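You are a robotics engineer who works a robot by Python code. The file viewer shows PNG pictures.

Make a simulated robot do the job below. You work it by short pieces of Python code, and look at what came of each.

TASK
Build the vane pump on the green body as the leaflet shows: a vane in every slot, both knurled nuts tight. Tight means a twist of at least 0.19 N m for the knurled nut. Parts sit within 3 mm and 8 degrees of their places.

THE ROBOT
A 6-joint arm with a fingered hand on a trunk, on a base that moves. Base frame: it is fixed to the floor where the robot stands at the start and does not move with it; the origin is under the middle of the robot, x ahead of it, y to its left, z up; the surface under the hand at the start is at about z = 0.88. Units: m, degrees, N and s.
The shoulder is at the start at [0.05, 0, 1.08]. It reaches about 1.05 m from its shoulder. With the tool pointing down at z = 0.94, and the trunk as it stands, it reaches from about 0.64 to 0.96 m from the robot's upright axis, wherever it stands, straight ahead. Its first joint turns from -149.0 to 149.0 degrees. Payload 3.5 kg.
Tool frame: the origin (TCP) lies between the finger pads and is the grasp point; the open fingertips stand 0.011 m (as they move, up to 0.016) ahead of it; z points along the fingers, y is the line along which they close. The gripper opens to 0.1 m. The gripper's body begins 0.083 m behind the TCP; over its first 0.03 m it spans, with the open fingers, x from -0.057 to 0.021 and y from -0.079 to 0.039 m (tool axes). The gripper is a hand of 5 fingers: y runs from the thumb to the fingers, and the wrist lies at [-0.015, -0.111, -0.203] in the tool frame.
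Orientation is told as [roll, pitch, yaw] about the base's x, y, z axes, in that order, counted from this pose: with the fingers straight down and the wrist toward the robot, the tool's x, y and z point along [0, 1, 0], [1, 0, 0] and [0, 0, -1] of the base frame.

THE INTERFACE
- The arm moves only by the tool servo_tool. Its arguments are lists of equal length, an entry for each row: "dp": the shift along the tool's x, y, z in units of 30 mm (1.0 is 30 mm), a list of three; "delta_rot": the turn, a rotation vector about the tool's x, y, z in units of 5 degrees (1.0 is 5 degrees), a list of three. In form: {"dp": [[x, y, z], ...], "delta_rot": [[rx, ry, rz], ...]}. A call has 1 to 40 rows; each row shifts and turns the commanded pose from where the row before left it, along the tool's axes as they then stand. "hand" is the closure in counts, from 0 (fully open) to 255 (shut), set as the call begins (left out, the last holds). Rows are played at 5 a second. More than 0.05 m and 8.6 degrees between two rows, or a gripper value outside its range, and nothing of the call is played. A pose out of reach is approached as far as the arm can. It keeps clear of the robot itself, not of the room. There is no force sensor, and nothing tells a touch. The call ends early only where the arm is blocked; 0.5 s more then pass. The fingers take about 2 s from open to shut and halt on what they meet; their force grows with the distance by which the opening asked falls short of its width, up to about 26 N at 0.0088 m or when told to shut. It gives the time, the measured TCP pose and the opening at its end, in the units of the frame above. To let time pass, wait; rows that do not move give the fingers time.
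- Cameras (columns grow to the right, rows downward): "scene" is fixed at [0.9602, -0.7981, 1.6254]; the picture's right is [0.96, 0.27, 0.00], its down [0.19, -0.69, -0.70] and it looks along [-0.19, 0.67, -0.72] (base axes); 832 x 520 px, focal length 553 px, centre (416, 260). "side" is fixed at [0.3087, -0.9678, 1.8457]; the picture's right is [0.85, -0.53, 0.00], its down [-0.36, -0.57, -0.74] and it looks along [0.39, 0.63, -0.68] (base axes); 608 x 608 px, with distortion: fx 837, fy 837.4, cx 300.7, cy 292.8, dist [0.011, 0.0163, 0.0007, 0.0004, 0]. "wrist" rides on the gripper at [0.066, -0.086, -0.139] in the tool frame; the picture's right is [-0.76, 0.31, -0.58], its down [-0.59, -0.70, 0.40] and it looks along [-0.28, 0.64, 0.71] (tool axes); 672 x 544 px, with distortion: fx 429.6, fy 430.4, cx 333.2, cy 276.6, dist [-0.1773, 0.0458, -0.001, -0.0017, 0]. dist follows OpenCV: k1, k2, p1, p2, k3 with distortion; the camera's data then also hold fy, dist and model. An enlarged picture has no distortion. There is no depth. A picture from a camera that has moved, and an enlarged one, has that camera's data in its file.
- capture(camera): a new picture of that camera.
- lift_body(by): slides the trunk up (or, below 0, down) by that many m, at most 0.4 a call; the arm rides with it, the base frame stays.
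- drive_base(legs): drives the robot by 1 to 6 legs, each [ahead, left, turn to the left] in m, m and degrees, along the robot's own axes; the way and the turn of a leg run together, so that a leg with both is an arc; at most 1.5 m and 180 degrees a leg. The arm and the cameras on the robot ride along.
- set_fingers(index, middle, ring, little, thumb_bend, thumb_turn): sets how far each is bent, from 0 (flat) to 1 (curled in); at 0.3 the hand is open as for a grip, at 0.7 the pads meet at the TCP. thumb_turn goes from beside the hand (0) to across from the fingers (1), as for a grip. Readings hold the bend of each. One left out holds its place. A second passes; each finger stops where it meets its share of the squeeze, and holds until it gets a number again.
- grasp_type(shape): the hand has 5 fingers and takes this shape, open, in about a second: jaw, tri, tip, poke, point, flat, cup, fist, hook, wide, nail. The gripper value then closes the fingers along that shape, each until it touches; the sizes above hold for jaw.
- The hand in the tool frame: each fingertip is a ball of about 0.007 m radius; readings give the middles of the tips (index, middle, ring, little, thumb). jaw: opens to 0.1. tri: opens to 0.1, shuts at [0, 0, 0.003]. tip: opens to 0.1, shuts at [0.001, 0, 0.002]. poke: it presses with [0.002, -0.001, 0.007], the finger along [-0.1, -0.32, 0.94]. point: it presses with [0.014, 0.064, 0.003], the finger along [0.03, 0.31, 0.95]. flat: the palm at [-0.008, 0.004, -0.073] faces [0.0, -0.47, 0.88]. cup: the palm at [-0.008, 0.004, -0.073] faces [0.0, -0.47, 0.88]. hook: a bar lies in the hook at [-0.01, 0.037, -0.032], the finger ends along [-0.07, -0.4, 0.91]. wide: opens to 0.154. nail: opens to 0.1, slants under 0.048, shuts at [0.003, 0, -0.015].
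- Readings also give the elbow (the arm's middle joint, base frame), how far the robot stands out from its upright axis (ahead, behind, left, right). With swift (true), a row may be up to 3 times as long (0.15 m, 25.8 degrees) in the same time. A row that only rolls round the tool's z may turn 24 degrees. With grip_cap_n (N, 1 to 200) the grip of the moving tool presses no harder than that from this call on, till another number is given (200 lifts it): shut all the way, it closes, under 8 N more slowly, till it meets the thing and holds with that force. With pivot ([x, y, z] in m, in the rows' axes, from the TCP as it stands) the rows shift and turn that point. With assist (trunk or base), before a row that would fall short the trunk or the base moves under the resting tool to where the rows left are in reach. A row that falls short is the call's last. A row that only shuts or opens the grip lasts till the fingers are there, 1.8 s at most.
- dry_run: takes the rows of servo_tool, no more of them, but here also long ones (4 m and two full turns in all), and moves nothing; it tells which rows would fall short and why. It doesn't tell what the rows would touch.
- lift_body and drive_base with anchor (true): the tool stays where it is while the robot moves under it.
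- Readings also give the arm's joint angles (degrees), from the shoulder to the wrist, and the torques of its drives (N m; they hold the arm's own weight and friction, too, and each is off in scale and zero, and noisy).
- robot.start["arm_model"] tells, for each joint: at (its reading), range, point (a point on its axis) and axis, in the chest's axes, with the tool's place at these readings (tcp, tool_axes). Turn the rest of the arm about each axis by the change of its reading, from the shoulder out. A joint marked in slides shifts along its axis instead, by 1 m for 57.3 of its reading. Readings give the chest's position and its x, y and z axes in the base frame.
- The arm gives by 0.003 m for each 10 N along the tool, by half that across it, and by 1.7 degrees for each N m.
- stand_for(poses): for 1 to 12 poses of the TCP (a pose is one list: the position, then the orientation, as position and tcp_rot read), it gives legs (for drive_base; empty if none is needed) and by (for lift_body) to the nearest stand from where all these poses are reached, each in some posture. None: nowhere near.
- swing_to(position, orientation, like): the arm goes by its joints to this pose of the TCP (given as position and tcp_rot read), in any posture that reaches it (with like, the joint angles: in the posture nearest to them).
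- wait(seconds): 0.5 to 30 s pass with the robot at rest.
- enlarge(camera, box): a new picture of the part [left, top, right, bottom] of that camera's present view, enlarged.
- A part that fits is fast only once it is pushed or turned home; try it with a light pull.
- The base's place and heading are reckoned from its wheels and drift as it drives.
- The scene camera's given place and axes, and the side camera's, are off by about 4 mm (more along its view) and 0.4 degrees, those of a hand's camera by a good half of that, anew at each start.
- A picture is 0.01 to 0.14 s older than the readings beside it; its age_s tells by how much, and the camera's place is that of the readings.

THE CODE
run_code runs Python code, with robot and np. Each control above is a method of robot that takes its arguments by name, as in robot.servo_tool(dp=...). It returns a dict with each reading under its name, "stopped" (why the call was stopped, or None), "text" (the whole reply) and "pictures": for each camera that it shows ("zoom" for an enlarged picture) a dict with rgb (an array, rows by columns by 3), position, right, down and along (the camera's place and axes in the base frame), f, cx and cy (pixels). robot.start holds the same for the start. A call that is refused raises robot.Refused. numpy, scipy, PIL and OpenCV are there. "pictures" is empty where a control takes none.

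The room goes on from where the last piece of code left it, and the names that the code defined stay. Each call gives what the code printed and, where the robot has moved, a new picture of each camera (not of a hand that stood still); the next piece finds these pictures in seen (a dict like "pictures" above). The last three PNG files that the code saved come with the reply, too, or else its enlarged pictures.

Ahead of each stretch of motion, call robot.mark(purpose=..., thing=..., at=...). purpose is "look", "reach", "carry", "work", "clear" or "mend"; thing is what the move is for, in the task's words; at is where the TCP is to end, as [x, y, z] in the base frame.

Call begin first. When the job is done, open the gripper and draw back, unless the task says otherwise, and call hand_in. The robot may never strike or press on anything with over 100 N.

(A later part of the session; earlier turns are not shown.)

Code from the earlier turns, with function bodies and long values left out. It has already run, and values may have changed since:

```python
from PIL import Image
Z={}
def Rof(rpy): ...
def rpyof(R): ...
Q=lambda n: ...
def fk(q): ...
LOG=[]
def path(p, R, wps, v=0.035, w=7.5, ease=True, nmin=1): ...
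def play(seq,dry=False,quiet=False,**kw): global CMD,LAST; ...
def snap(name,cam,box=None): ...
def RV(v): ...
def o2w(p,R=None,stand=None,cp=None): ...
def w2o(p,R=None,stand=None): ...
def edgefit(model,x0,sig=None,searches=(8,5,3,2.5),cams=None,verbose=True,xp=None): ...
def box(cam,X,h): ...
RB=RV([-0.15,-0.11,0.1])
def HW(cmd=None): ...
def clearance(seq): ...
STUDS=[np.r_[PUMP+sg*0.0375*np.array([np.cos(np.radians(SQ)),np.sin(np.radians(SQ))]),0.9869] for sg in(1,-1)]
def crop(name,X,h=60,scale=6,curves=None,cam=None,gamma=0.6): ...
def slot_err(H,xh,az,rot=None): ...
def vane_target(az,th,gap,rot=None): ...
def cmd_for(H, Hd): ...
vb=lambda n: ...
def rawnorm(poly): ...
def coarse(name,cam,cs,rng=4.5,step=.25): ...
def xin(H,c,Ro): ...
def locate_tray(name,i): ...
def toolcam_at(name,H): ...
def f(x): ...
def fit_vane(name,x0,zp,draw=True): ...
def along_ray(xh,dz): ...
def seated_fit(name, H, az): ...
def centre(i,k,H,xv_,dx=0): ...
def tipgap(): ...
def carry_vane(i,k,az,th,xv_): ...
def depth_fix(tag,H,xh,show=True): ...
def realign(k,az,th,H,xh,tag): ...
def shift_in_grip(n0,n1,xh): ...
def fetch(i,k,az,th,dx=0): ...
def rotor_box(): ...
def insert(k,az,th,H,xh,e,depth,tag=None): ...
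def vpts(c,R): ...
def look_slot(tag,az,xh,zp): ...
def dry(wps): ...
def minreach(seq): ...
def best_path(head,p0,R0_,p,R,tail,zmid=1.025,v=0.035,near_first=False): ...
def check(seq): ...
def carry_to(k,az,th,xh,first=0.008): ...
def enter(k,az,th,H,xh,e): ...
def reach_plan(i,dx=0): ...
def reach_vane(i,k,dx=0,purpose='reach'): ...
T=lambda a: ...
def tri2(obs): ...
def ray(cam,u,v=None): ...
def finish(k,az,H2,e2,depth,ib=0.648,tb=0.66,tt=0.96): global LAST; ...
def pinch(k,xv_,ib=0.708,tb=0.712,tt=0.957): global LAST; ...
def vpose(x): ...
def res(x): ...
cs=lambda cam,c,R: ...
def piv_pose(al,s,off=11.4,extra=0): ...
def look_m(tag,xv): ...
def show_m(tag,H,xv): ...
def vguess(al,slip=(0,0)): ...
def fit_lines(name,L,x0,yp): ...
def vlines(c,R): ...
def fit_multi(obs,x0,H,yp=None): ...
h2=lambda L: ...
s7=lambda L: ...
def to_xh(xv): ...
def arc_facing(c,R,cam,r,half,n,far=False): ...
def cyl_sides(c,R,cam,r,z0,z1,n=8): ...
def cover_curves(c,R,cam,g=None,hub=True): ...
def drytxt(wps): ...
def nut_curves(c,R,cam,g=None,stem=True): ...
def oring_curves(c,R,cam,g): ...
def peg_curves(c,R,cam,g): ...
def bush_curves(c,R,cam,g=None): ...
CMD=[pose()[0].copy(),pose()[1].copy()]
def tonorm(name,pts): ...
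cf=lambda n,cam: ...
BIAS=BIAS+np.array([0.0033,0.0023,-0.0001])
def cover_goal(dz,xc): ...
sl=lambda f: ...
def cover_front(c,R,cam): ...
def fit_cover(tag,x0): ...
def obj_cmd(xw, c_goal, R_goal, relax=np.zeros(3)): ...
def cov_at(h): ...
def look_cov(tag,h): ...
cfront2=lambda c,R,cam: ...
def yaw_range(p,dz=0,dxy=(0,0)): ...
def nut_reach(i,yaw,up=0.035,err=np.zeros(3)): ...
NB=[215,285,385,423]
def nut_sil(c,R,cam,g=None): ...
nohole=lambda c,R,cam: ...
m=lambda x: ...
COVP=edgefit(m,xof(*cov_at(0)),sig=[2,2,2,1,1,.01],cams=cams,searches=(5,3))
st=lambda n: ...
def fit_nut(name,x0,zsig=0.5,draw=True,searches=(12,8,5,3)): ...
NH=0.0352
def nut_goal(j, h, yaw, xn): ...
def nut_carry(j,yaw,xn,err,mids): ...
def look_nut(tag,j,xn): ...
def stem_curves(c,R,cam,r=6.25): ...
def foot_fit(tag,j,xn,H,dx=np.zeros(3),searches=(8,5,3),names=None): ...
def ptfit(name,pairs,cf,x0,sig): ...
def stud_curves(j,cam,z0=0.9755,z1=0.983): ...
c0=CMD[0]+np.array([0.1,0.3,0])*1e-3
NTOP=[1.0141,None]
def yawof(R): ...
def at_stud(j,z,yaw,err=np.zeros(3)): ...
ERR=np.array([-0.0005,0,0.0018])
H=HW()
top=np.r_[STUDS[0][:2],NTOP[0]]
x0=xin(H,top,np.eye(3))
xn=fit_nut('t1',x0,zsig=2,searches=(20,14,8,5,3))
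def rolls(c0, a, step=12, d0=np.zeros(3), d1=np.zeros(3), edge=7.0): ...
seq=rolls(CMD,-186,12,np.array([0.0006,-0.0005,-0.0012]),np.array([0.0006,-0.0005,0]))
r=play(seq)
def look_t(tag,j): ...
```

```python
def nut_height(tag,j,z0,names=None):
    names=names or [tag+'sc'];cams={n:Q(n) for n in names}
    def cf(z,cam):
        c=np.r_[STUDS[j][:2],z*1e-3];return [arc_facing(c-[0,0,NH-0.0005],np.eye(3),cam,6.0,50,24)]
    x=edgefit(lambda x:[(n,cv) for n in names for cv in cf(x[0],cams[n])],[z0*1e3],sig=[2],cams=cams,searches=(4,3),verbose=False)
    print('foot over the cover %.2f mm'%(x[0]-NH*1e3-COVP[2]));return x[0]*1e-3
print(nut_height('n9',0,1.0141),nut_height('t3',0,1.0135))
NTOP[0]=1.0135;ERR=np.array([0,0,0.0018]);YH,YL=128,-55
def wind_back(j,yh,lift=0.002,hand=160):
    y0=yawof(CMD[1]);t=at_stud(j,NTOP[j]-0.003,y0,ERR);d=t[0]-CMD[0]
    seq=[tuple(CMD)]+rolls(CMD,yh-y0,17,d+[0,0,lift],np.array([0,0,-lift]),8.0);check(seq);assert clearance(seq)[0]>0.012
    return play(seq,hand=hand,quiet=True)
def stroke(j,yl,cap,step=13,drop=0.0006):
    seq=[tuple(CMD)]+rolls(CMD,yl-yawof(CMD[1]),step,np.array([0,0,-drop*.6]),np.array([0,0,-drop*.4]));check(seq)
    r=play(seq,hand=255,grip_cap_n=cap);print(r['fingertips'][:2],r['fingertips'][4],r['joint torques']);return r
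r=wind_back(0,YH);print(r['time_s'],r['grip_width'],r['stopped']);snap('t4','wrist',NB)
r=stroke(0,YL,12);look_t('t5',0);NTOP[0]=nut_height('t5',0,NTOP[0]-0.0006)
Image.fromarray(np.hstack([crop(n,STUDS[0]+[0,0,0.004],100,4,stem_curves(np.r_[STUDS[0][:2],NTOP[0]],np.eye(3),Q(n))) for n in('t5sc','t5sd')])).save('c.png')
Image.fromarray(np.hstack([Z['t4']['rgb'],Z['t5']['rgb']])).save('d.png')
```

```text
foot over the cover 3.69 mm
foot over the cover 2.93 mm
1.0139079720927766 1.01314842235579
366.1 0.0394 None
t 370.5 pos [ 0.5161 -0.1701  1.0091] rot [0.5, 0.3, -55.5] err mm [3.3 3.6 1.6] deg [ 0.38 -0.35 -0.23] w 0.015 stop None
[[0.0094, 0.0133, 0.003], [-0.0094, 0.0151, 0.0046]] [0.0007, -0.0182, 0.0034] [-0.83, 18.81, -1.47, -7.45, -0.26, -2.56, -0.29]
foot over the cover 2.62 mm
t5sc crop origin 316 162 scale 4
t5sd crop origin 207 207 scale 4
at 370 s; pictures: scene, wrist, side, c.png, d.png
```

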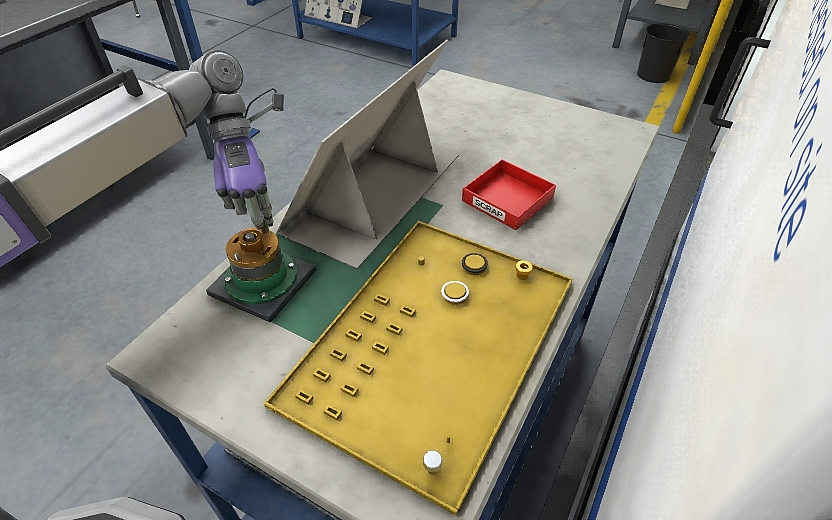

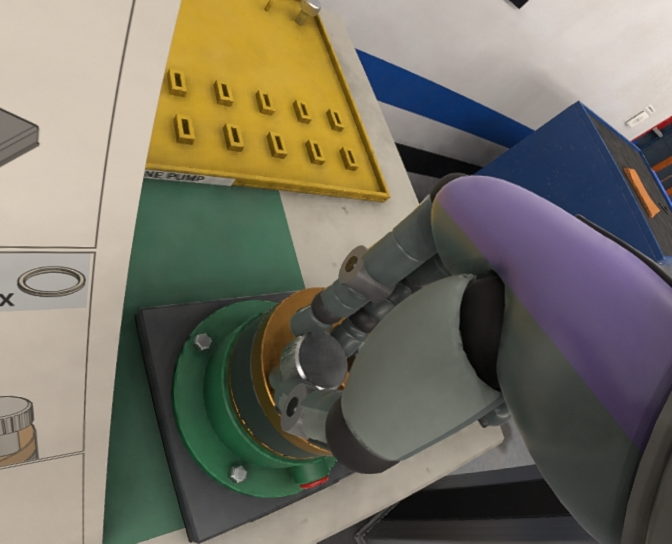

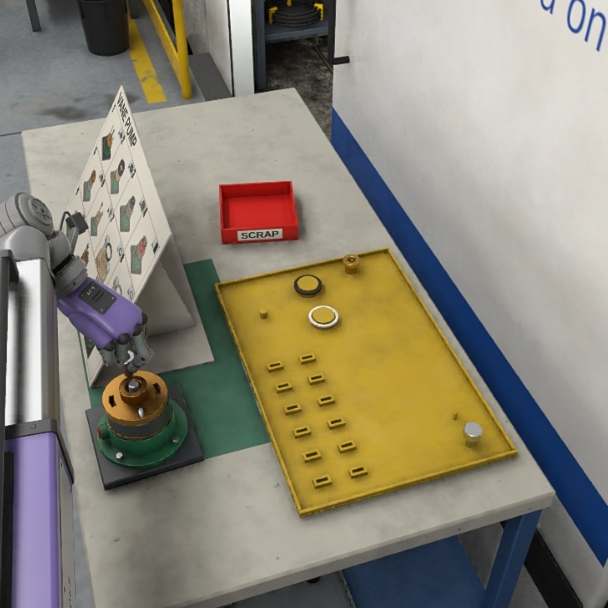

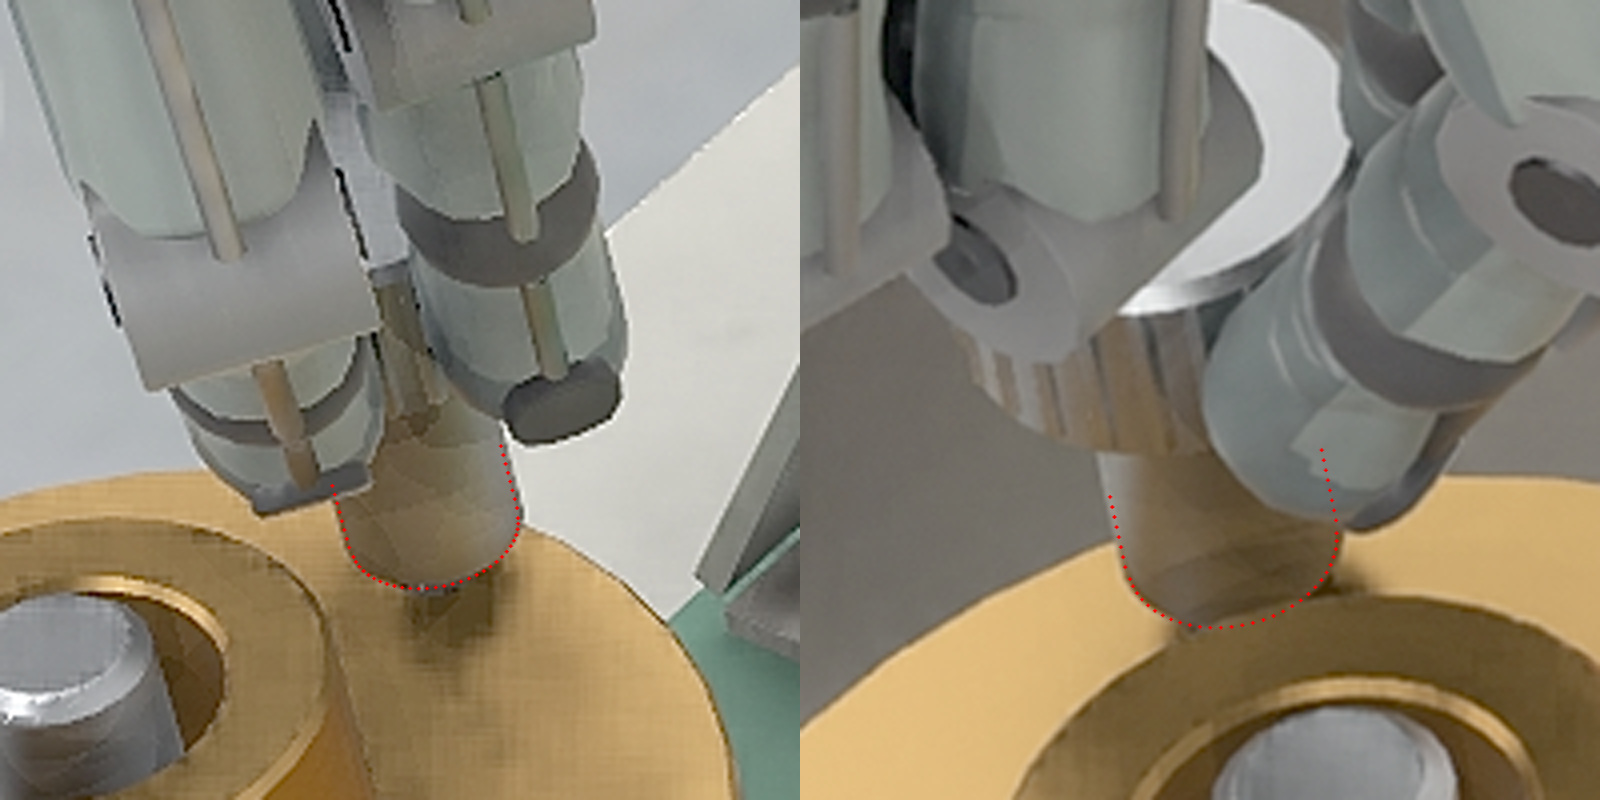

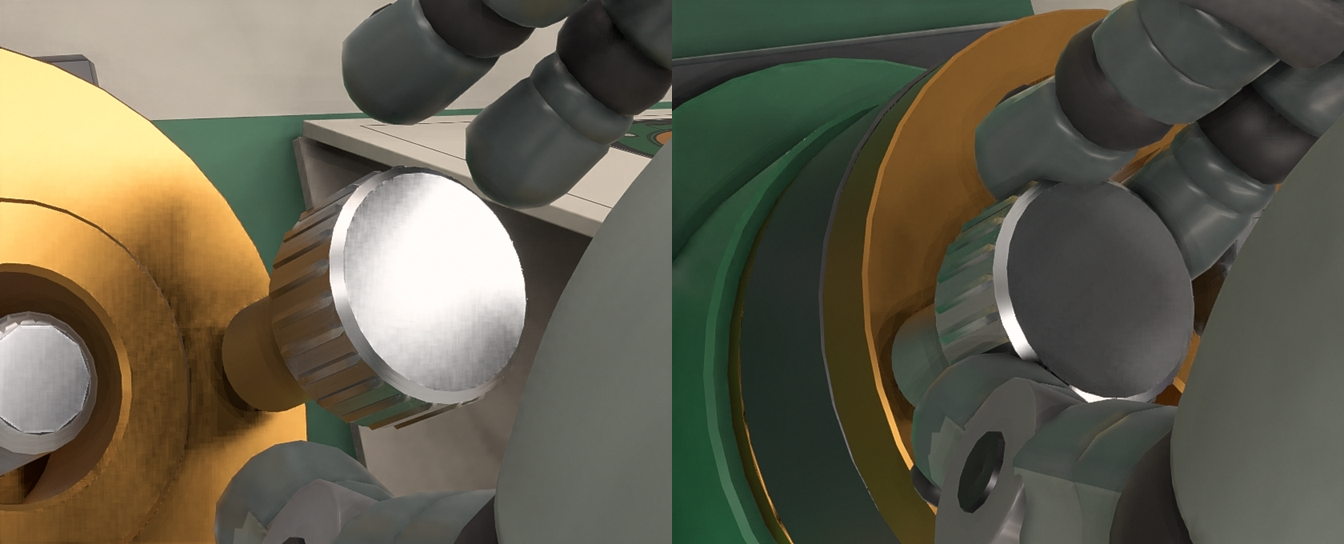

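```python
import inspect
YL=-45
def cyc(j,tag,cap=12,yl=None,yh=None):
    yl=YL if yl is None else yl;yh=YH if yh is None else yh
    robot.mark(purpose='work',thing='knurled nut',at=[float(v) for v in np.r_[STUDS[j][:2],NTOP[j]-0.003]])
    r=wind_back(j,yh);print('back',r['position'],r['tcp_rot'],r['joint torques'],r['stopped'])
    assert not r['stopped']
    r=stroke(j,yl,cap);look_t(tag,j);NTOP[j]=nut_height(tag,j,NTOP[j]-0.0005);return r
r=cyc(0,'t3')
```

```text
back [0.5142, -0.1718, 1.0082] [-0.2, -0.2, 127.7] [-1.12, 17.62, -1.25, 1.04, 0.92, 0.11, 0.06] None
t 378.9 pos [ 0.5143 -0.1724  1.0073] rot [0.6, 0.2, -45.7] err mm [1.5 1.3 0.5] deg [ 0.41 -0.4  -0.43] w 0.0171 stop None
[[0.0095, 0.0143, 0.0043], [-0.009, 0.0139, 0.0031]] [0.0006, -0.0181, 0.0021] [-0.04, 17.81, -1.14, -3.83, -0.35, -1.55, -0.15]
foot over the cover 2.15 mm
at 379 s; pictures: scene, wrist, side, 730_zoom.png, 731_zoom.png, 732_zoom.png
```

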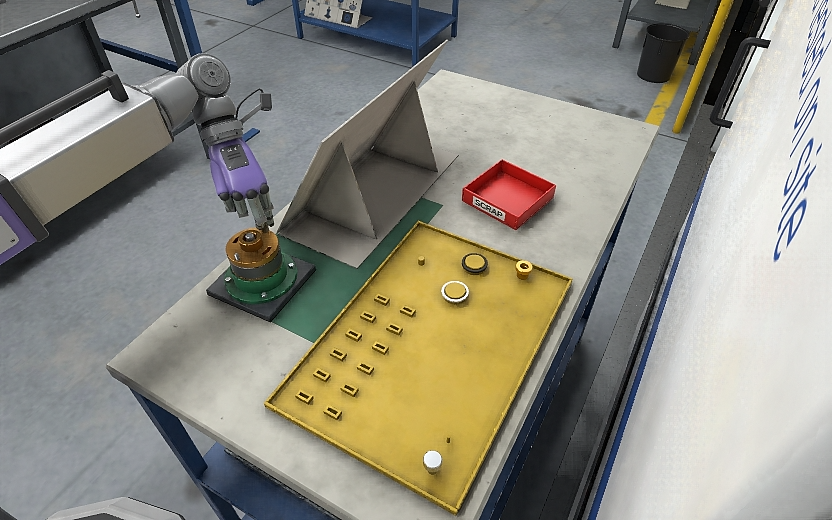

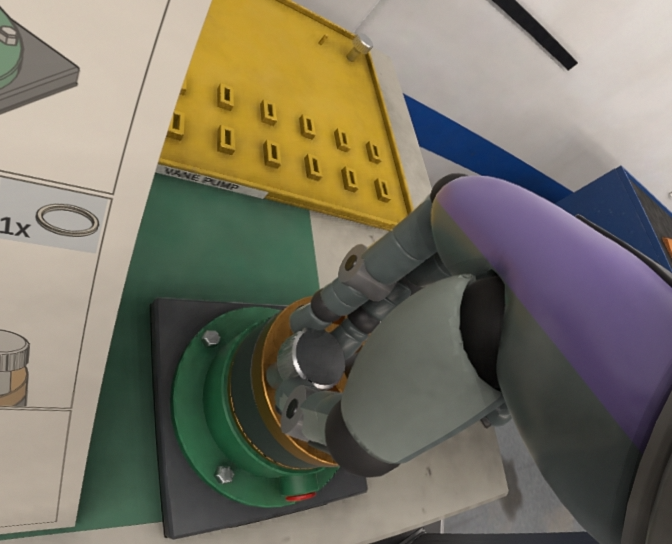

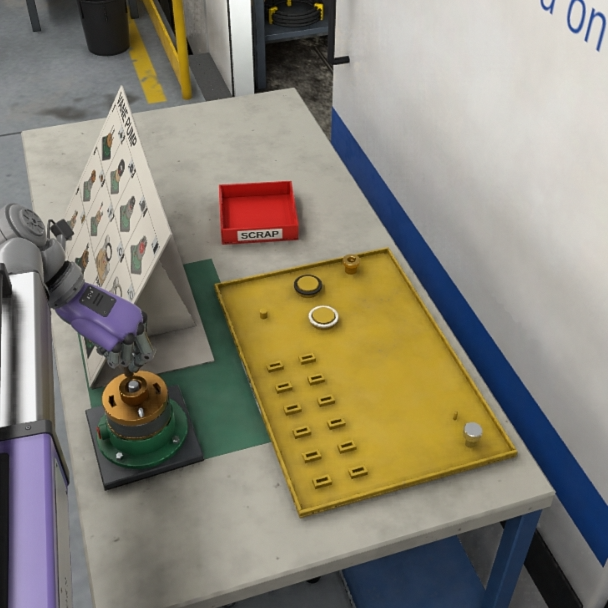

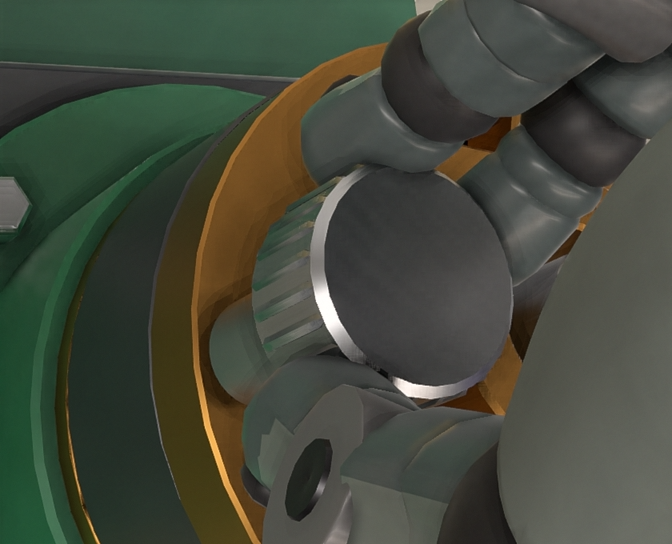

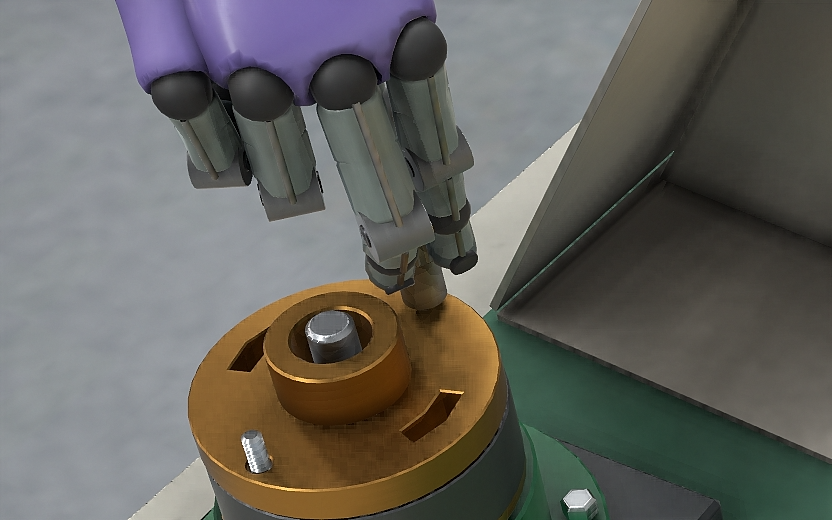

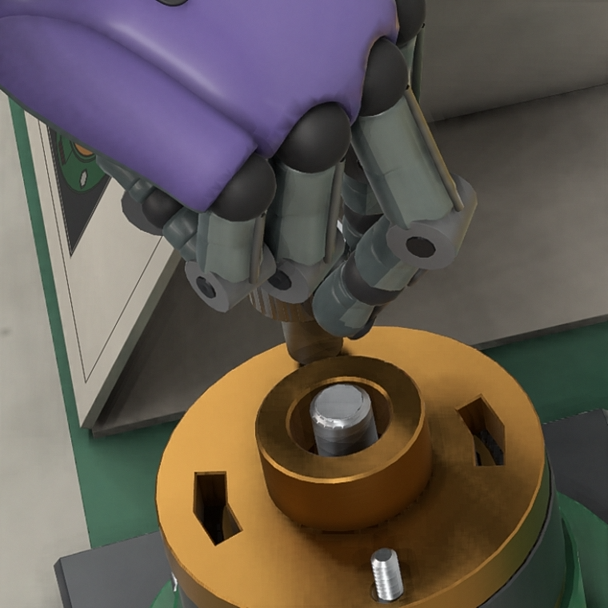

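```python
r=cyc(0,'t4')
if abs(r['joint torques'][6])<0.3: r=cyc(0,'t5')
```

```text
back [0.5139, -0.1706, 1.0084] [-0.2, -0.4, 127.7] [-0.04, 16.32, -1.79, 1.07, 0.98, 0.14, 0.0] None
t 387.2 pos [ 0.5163 -0.1703  1.0065] rot [1.0, -0.1, -45.3] err mm [3.5 3.4 0.1] deg [ 0.48 -0.89 -0.02] w 0.0156 stop None
[[0.0092, 0.0124, 0.0033], [-0.0096, 0.0154, 0.0044]] [0.0007, -0.0181, 0.0018] [-0.77, 18.74, -0.92, -5.38, -0.3, -1.97, -0.13]
foot over the cover 1.82 mm
back [0.5153, -0.1729, 1.0079] [0.0, -0.3, 127.5] [0.36, 16.52, -1.42, 1.38, 1.13, 0.16, 0.1] None
t 395.8 pos [ 0.5162 -0.1704  1.0085] rot [0.9, 0.1, -44.9] err mm [3.4 3.3 2.5] deg [ 0.56 -0.68  0.37] w 0.0172 stop None
[[0.0097, 0.013, 0.004], [-0.0086, 0.0164, 0.003]] [0.0002, -0.0165, 0.0036] [0.1, 17.77, -1.5, -7.32, -0.61, -2.2, -0.22]
foot over the cover 1.35 mm
at 396 s; pictures: scene, wrist, side, 745_zoom.png, 746_zoom.png, 747_zoom.png
```

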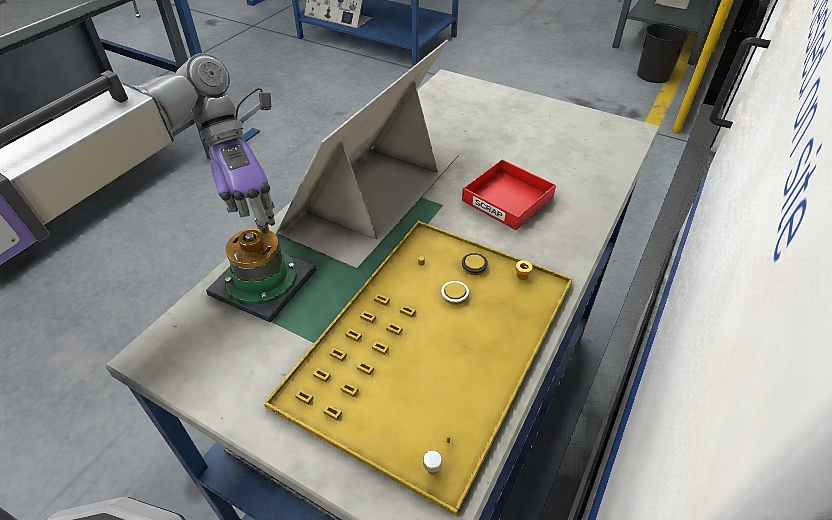

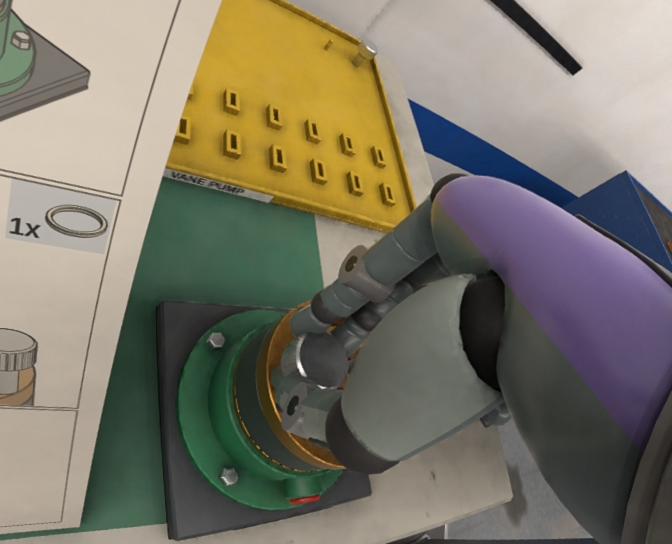

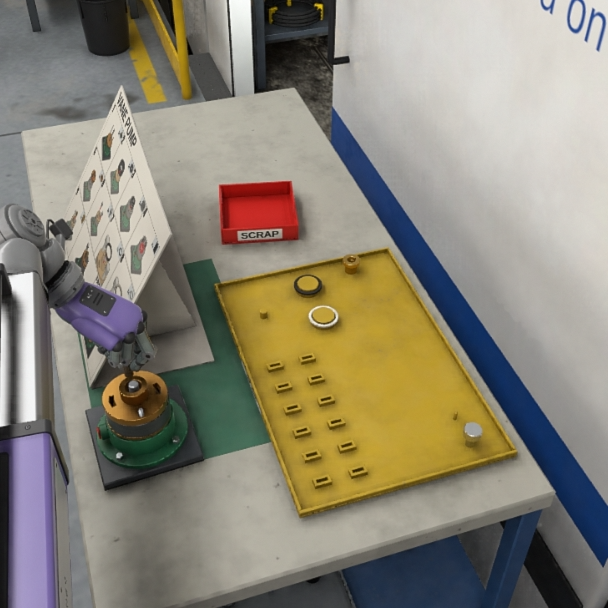

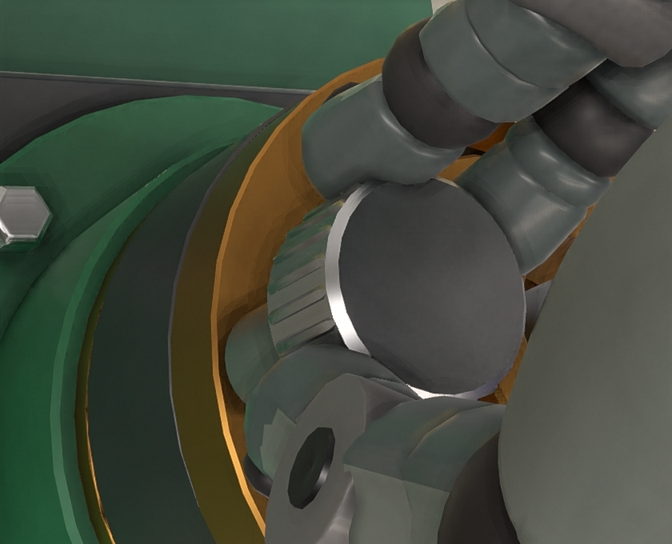

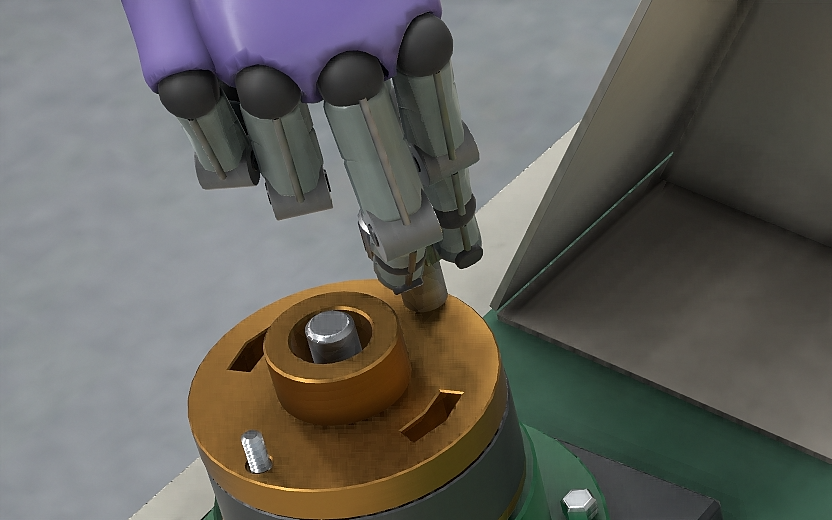

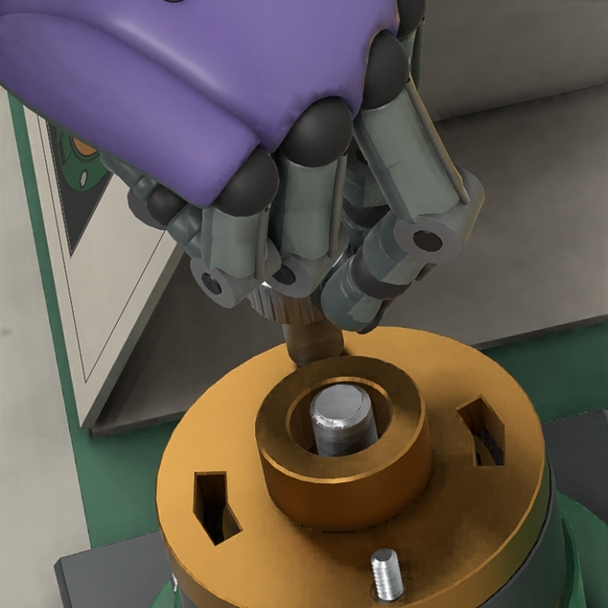

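```python
try:
    print(robot.dry_run(dp=[[0,0,0]]*3,delta_rot=[[0,0,-2.6]]*3,pivot=[-0.0013,0,0])['text'])
except Exception as e: print('ERR',e)
for c,R,r in LOG[-10:]:
    print(np.round((np.array(r['position'])-c)*1e3,1),r['tcp_rot'],r['joint torques'],r['joint angles'])
```

```text
every row is in reach
fingertips at the last pose, as now bent (base frame): [[0.527, -0.164, 1.003], [0.528, -0.183, 1.004], [0.491, -0.193, 1.062], [0.492, -0.202, 1.07], [0.496, -0.169, 1.004]]
[0.9 1.1 1.8] [-0.2, -0.1, 127.5] [0.29, 17.53, -1.28, 1.59, 1.1, 0.35, -0.03] [-52.7, 93.9, 0.0, 8.2, 36.1, -84.4, -76.5]
[1.8 4.3 1.5] [0.5, 0.8, -58.3] [3.07, 16.01, -1.07, -8.12, -0.93, -2.32, -0.01] [-71.0, 93.7, 0.0, 12.3, -30.9, -114.2, 120.6]
[1.3 2.  2.2] [-0.3, -0.2, 127.5] [0.4, 17.14, -1.17, 0.51, 1.0, 0.16, 0.0] [-52.8, 93.9, 0.0, 8.2, 36.1, -84.2, -76.5]
[3.3 3.6 1.6] [0.5, 0.3, -55.5] [-0.83, 18.81, -1.47, -7.45, -0.26, -2.56, -0.29] [-71.5, 93.6, 0.0, 12.1, -32.0, -113.2, 118.5]
[1.4 1.9 0.8] [-0.2, -0.2, 127.7] [-1.12, 17.62, -1.25, 1.04, 0.92, 0.11, 0.06] [-52.8, 93.8, 0.0, 8.3, 36.2, -84.3, -76.7]
[1.5 1.3 0.5] [0.6, 0.2, -45.7] [-0.04, 17.81, -1.14, -3.83, -0.35, -1.55, -0.15] [-72.2, 93.6, 0.0, 11.1, -34.5, -108.1, 110.3]
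[1.1 3.1 1.4] [-0.2, -0.4, 127.7] [-0.04, 16.32, -1.79, 1.07, 0.98, 0.14, 0.0] [-52.8, 93.7, 0.0, 8.3, 36.4, -84.4, -76.7]
[3.5 3.4 0.1] [1.0, -0.1, -45.3] [-0.77, 18.74, -0.92, -5.38, -0.3, -1.97, -0.13] [-72.3, 93.5, 0.0, 11.1, -34.8, -107.7, 110.2]
[2.5 0.8 1.3] [0.0, -0.3, 127.5] [0.36, 16.52, -1.42, 1.38, 1.13, 0.16, 0.1] [-52.6, 93.7, 0.0, 8.2, 36.3, -84.4, -76.5]
[3.4 3.3 2.5] [0.9, 0.1, -44.9] [0.1, 17.77, -1.5, -7.32, -0.61, -2.2, -0.22] [-72.3, 93.6, 0.0, 11.0, -34.8, -107.5, 110.0]
at 396 s; pictures: scene, wrist, side
```

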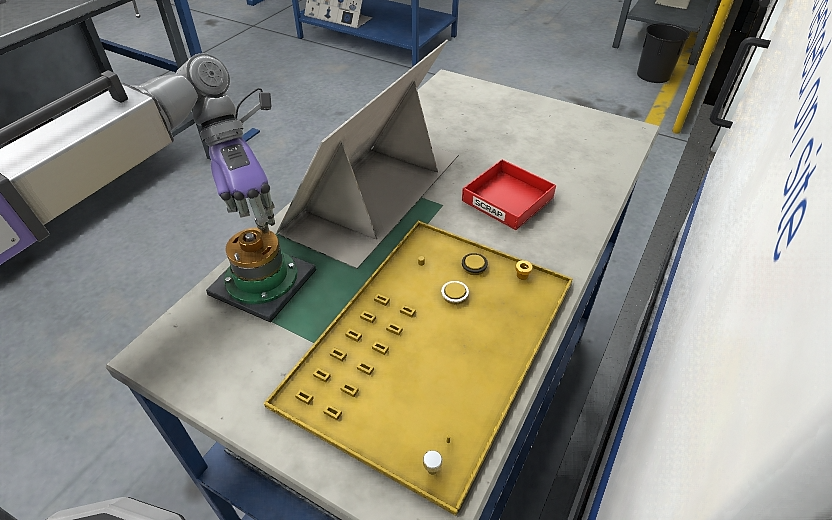

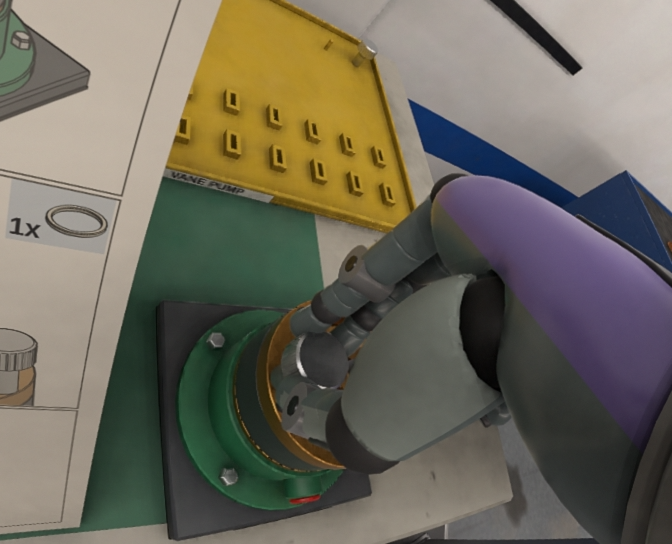

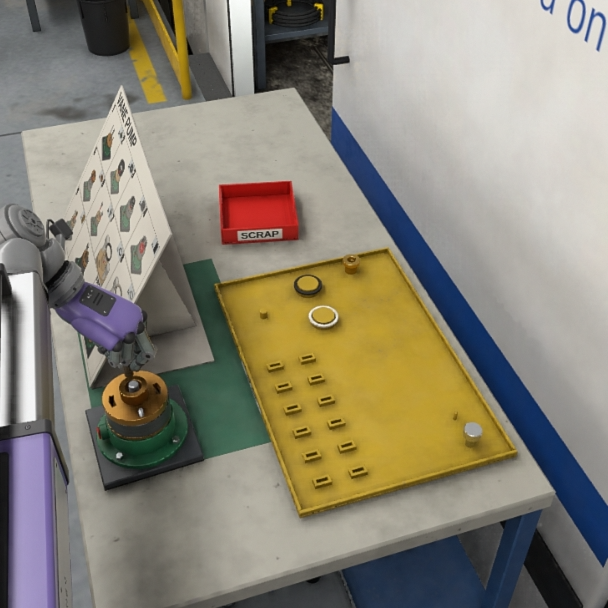

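```python
def stroke(j,yl,cap,step=8.4,drop=0.0005,pv=(-0.0014,0,0)):
    a=yl-yawof(CMD[1]);n=int(np.ceil(abs(a)/step))+1;w=np.ones(n);w[0]=.5;w[-1]=.5;u=np.cumsum(w)/w.sum();pv=np.array(pv);P=CMD[0]+CMD[1]@pv
    seq=[tuple(CMD)]
    for f in u:
        R=CMD[1]@RV([0,0,-a*f]);seq.append((P-R@pv-[0,0,drop*f],R))
    check(seq)
    r=play(seq,hand=255,grip_cap_n=cap);print(r['fingertips'][:2],r['fingertips'][4],r['joint torques']);return r
r=cyc(0,'t6')
if abs(r['joint torques'][6])<0.25 and NTOP[0]>1.0107: r=cyc(0,'t7')
```

```text
back [0.5148, -0.1722, 1.007] [0.0, -0.2, 127.5] [-0.5, 16.75, -0.27, 0.93, 0.98, 0.2, 0.05] None
t 405.7 pos [ 0.5152 -0.1704  1.0057] rot [0.6, 0.3, -45.7] err mm [0.3 1.4 0. ] deg [ 0.48 -0.33 -0.43] w 0.0185 stop None
[[0.0077, 0.0158, 0.0032], [-0.0092, 0.015, 0.003]] [-0.0001, -0.0169, 0.0025] [2.19, 18.21, -1.28, -2.46, -1.23, -0.96, 0.01]
foot over the cover 0.82 mm
back [0.5145, -0.1711, 1.0077] [0.0, -0.3, 127.6] [0.0, 16.59, -1.52, 0.38, 1.01, 0.18, -0.02] None
t 415.6 pos [ 0.5169 -0.1702  1.0061] rot [0.5, 0.1, -45.9] err mm [2.  1.6 1. ] deg [ 0.27 -0.4  -0.63] w 0.0187 stop None
[[0.0091, 0.0128, 0.0033], [-0.0097, 0.0149, 0.0041]] [-0.0004, -0.018, 0.0021] [-1.22, 17.54, -0.88, -1.35, -0.52, -1.02, -0.06]
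foot over the cover 0.37 mm
at 416 s; pictures: scene, wrist, side, 762_zoom.png, 763_zoom.png, 764_zoom.png
```

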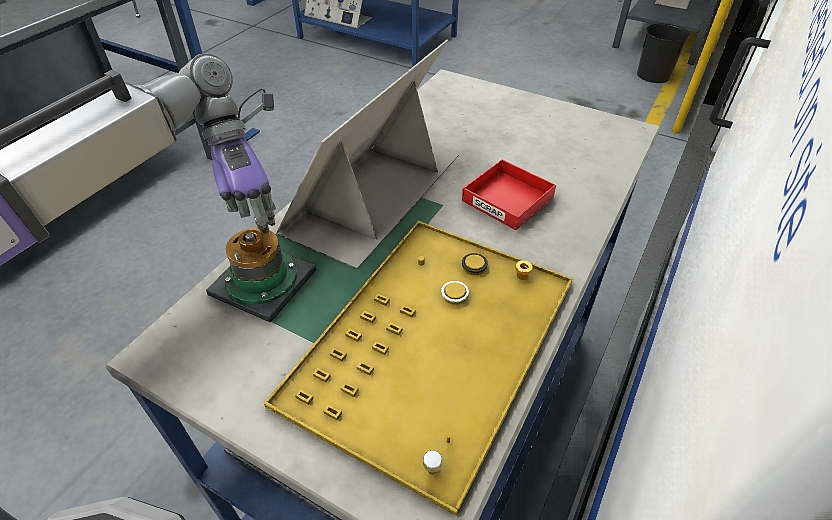

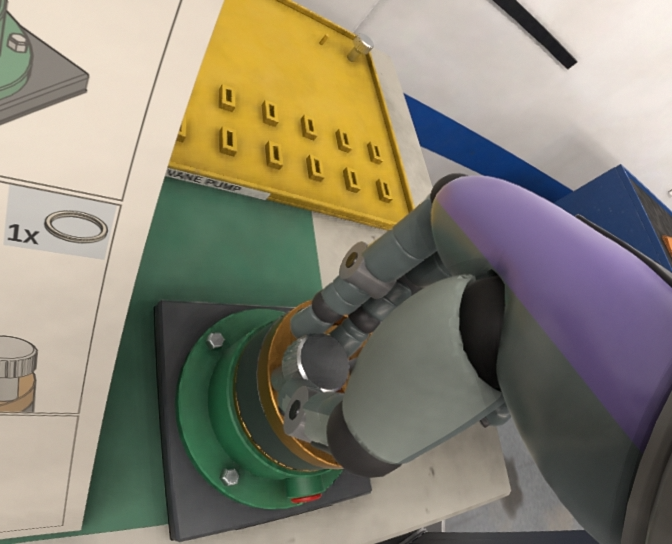

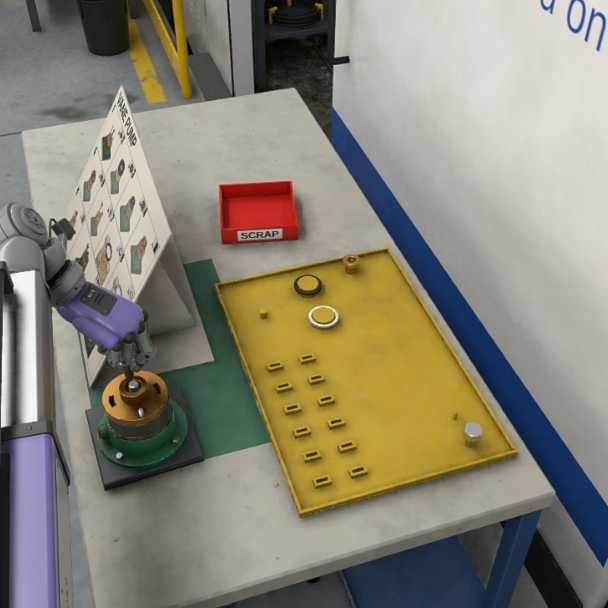

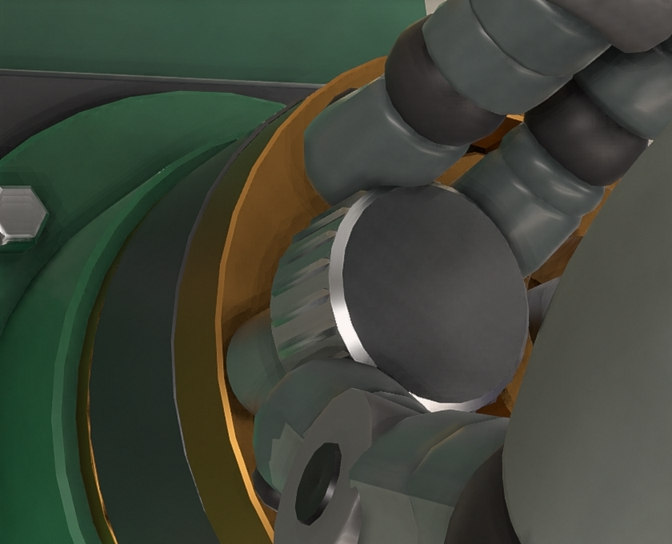

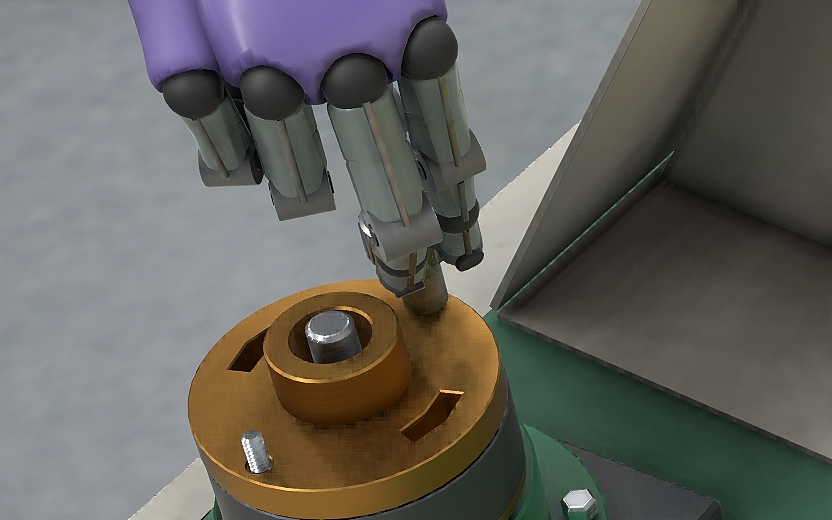

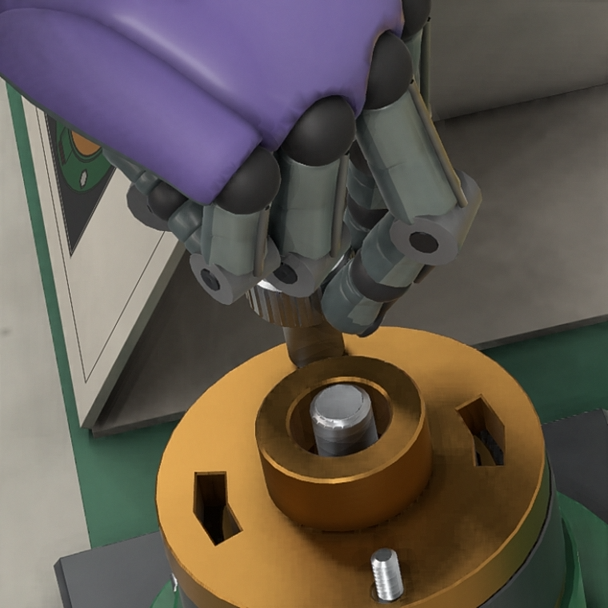

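```python
robot.mark(purpose='work',thing='knurled nut',at=[float(v) for v in np.r_[STUDS[0][:2],NTOP[0]-0.003]])
r=wind_back(0,YH);print('back',r['position'],r['tcp_rot'],r['joint torques'],r['stopped'])
r=stroke(0,20,22,drop=0.0003);look_t('t8',0);NTOP[0]=nut_height('t8',0,NTOP[0]-0.0003);print(r['text'])
```

```text
back [0.5131, -0.1728, 1.0067] [-0.3, -0.3, 127.3] [0.29, 16.53, -1.18, 0.23, 0.97, 0.13, 0.09] None
t 423.9 pos [ 0.5149 -0.171   1.0068] rot [0.6, -0.3, 19.2] err mm [1.4 0.5 1.9] deg [ 0.52 -0.19 -0.52] w 0.014 stop None
[[0.0089, 0.0122, 0.0027], [-0.0073, 0.0159, 0.0038]] [-0.0015, -0.0177, 0.0017] [-2.9, 16.97, -1.43, 2.36, 0.29, 0.84, 0.1]
foot over the cover 0.13 mm
time_s: 423.9
position: [0.5149, -0.171, 1.0068]
tcp_rot: [0.6, -0.3, 19.2]
grip_width: 0.014
shape: tri
bend: [0.66, 0.63, 1.0, 1.0, 0.65, 1.0]
fingertips: [[0.0089, 0.0122, 0.0027], [-0.0073, 0.0159, 0.0038], [-0.0236, -0.019, -0.0547], [-0.0319, -0.0175, -0.0629], [-0.0015, -0.0177, 0.0017]]
joint angles: [-69.4, 94.1, 0.0, 4.5, -28.9, -69.7, 53.6]
joint torques: [-2.9, 16.97, -1.43, 2.36, 0.29, 0.84, 0.1]
elbow: [0.3784, -0.3175, 1.202]
joints allow a turn about the tool's z of: [80.0, -110.0]
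trunk travel left (down, up): [-0.666, 0.044]
robot x, y, heading: [0.1566, -0.7414, -0.8]
stands out: [0.399, 0.334, 0.623, 0.31]
chest position: [0.1584, -0.74, 1.1716]
chest axes: [[0.9998, -0.0181, -0.0004], [0.0181, 0.9998, -0.0018], [0.0004, 0.0018, 1.0]]
at 424 s; pictures: scene, wrist, side, 770_zoom.png, 771_zoom.png, 772_zoom.png
```

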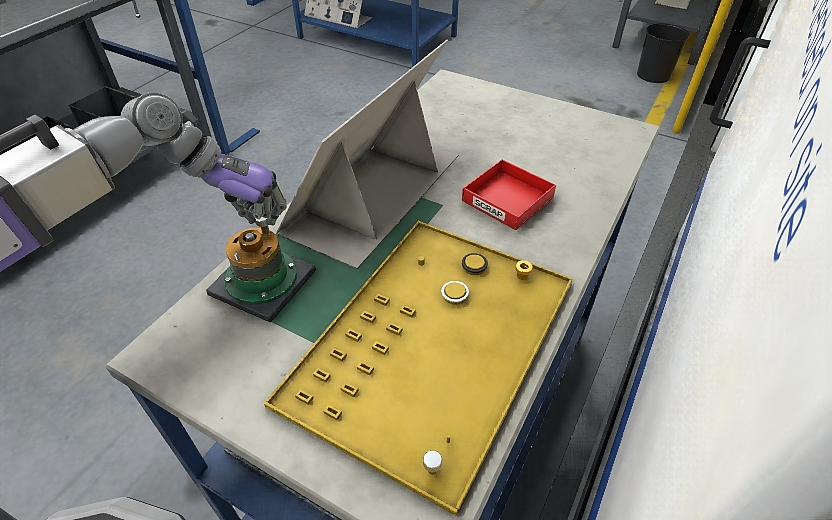

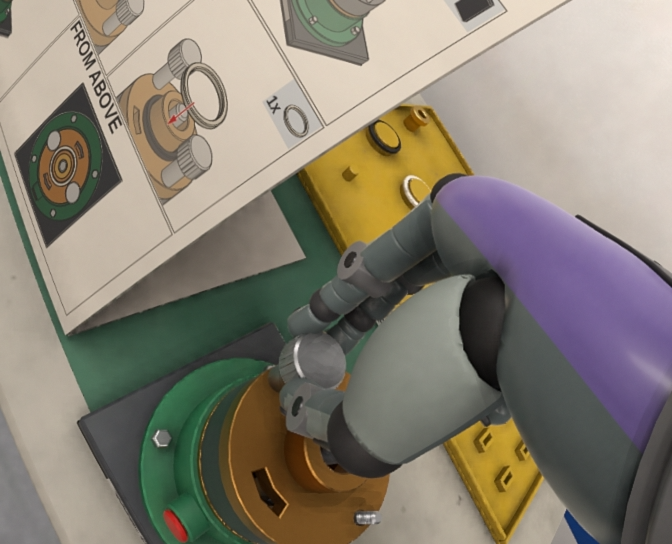

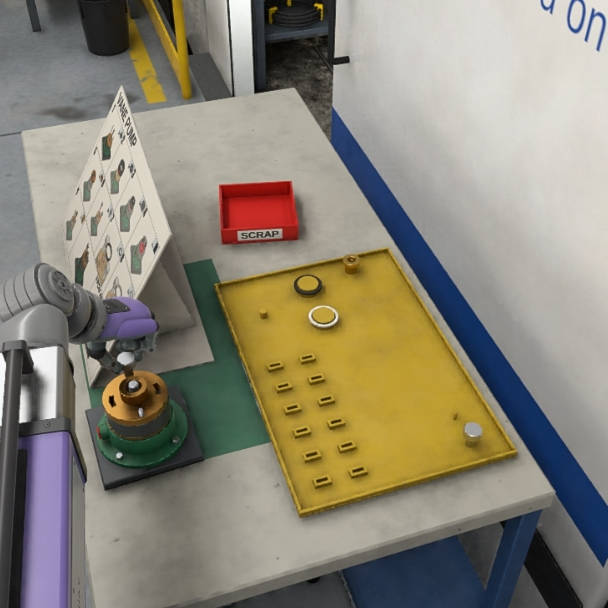

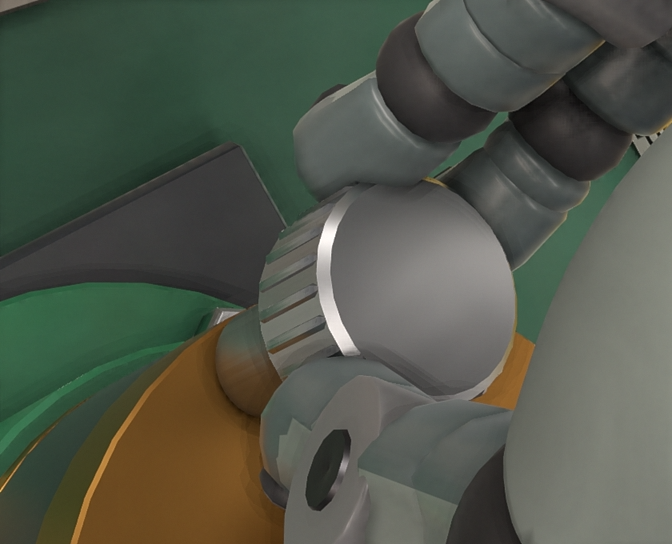

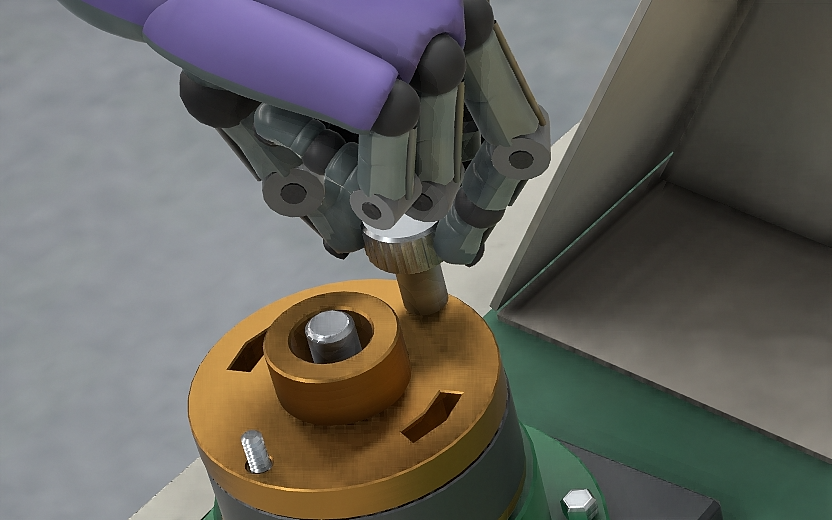

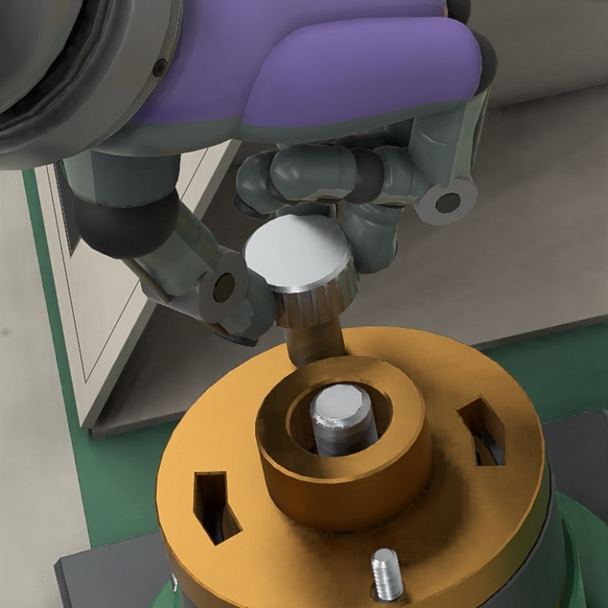

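```python
from PIL import Image
print(COVP)
a=Z['t7sc']['rgb'];b=Z['t8sc']['rgb'];c=Z['t7sd']['rgb'];d=Z['t8sd']['rgb']
def two(a,b):
    g=lambda x:x.astype(float).mean(2)
    return np.clip(np.dstack([g(a),g(b),g(b)])*1.5,0,255).astype(np.uint8)
Image.fromarray(two(a,b)[250:520,150:620]).resize((1410,810)).save('d1.png');Image.fromarray(two(c,d)[300:608,130:580]).resize((1350,924)).save('d2.png')
```

```text
[ 505.5231 -220.3242  975.0172    0.1599    0.1726   79.0812]
at 424 s; pictures: d1.png, d2.png
```

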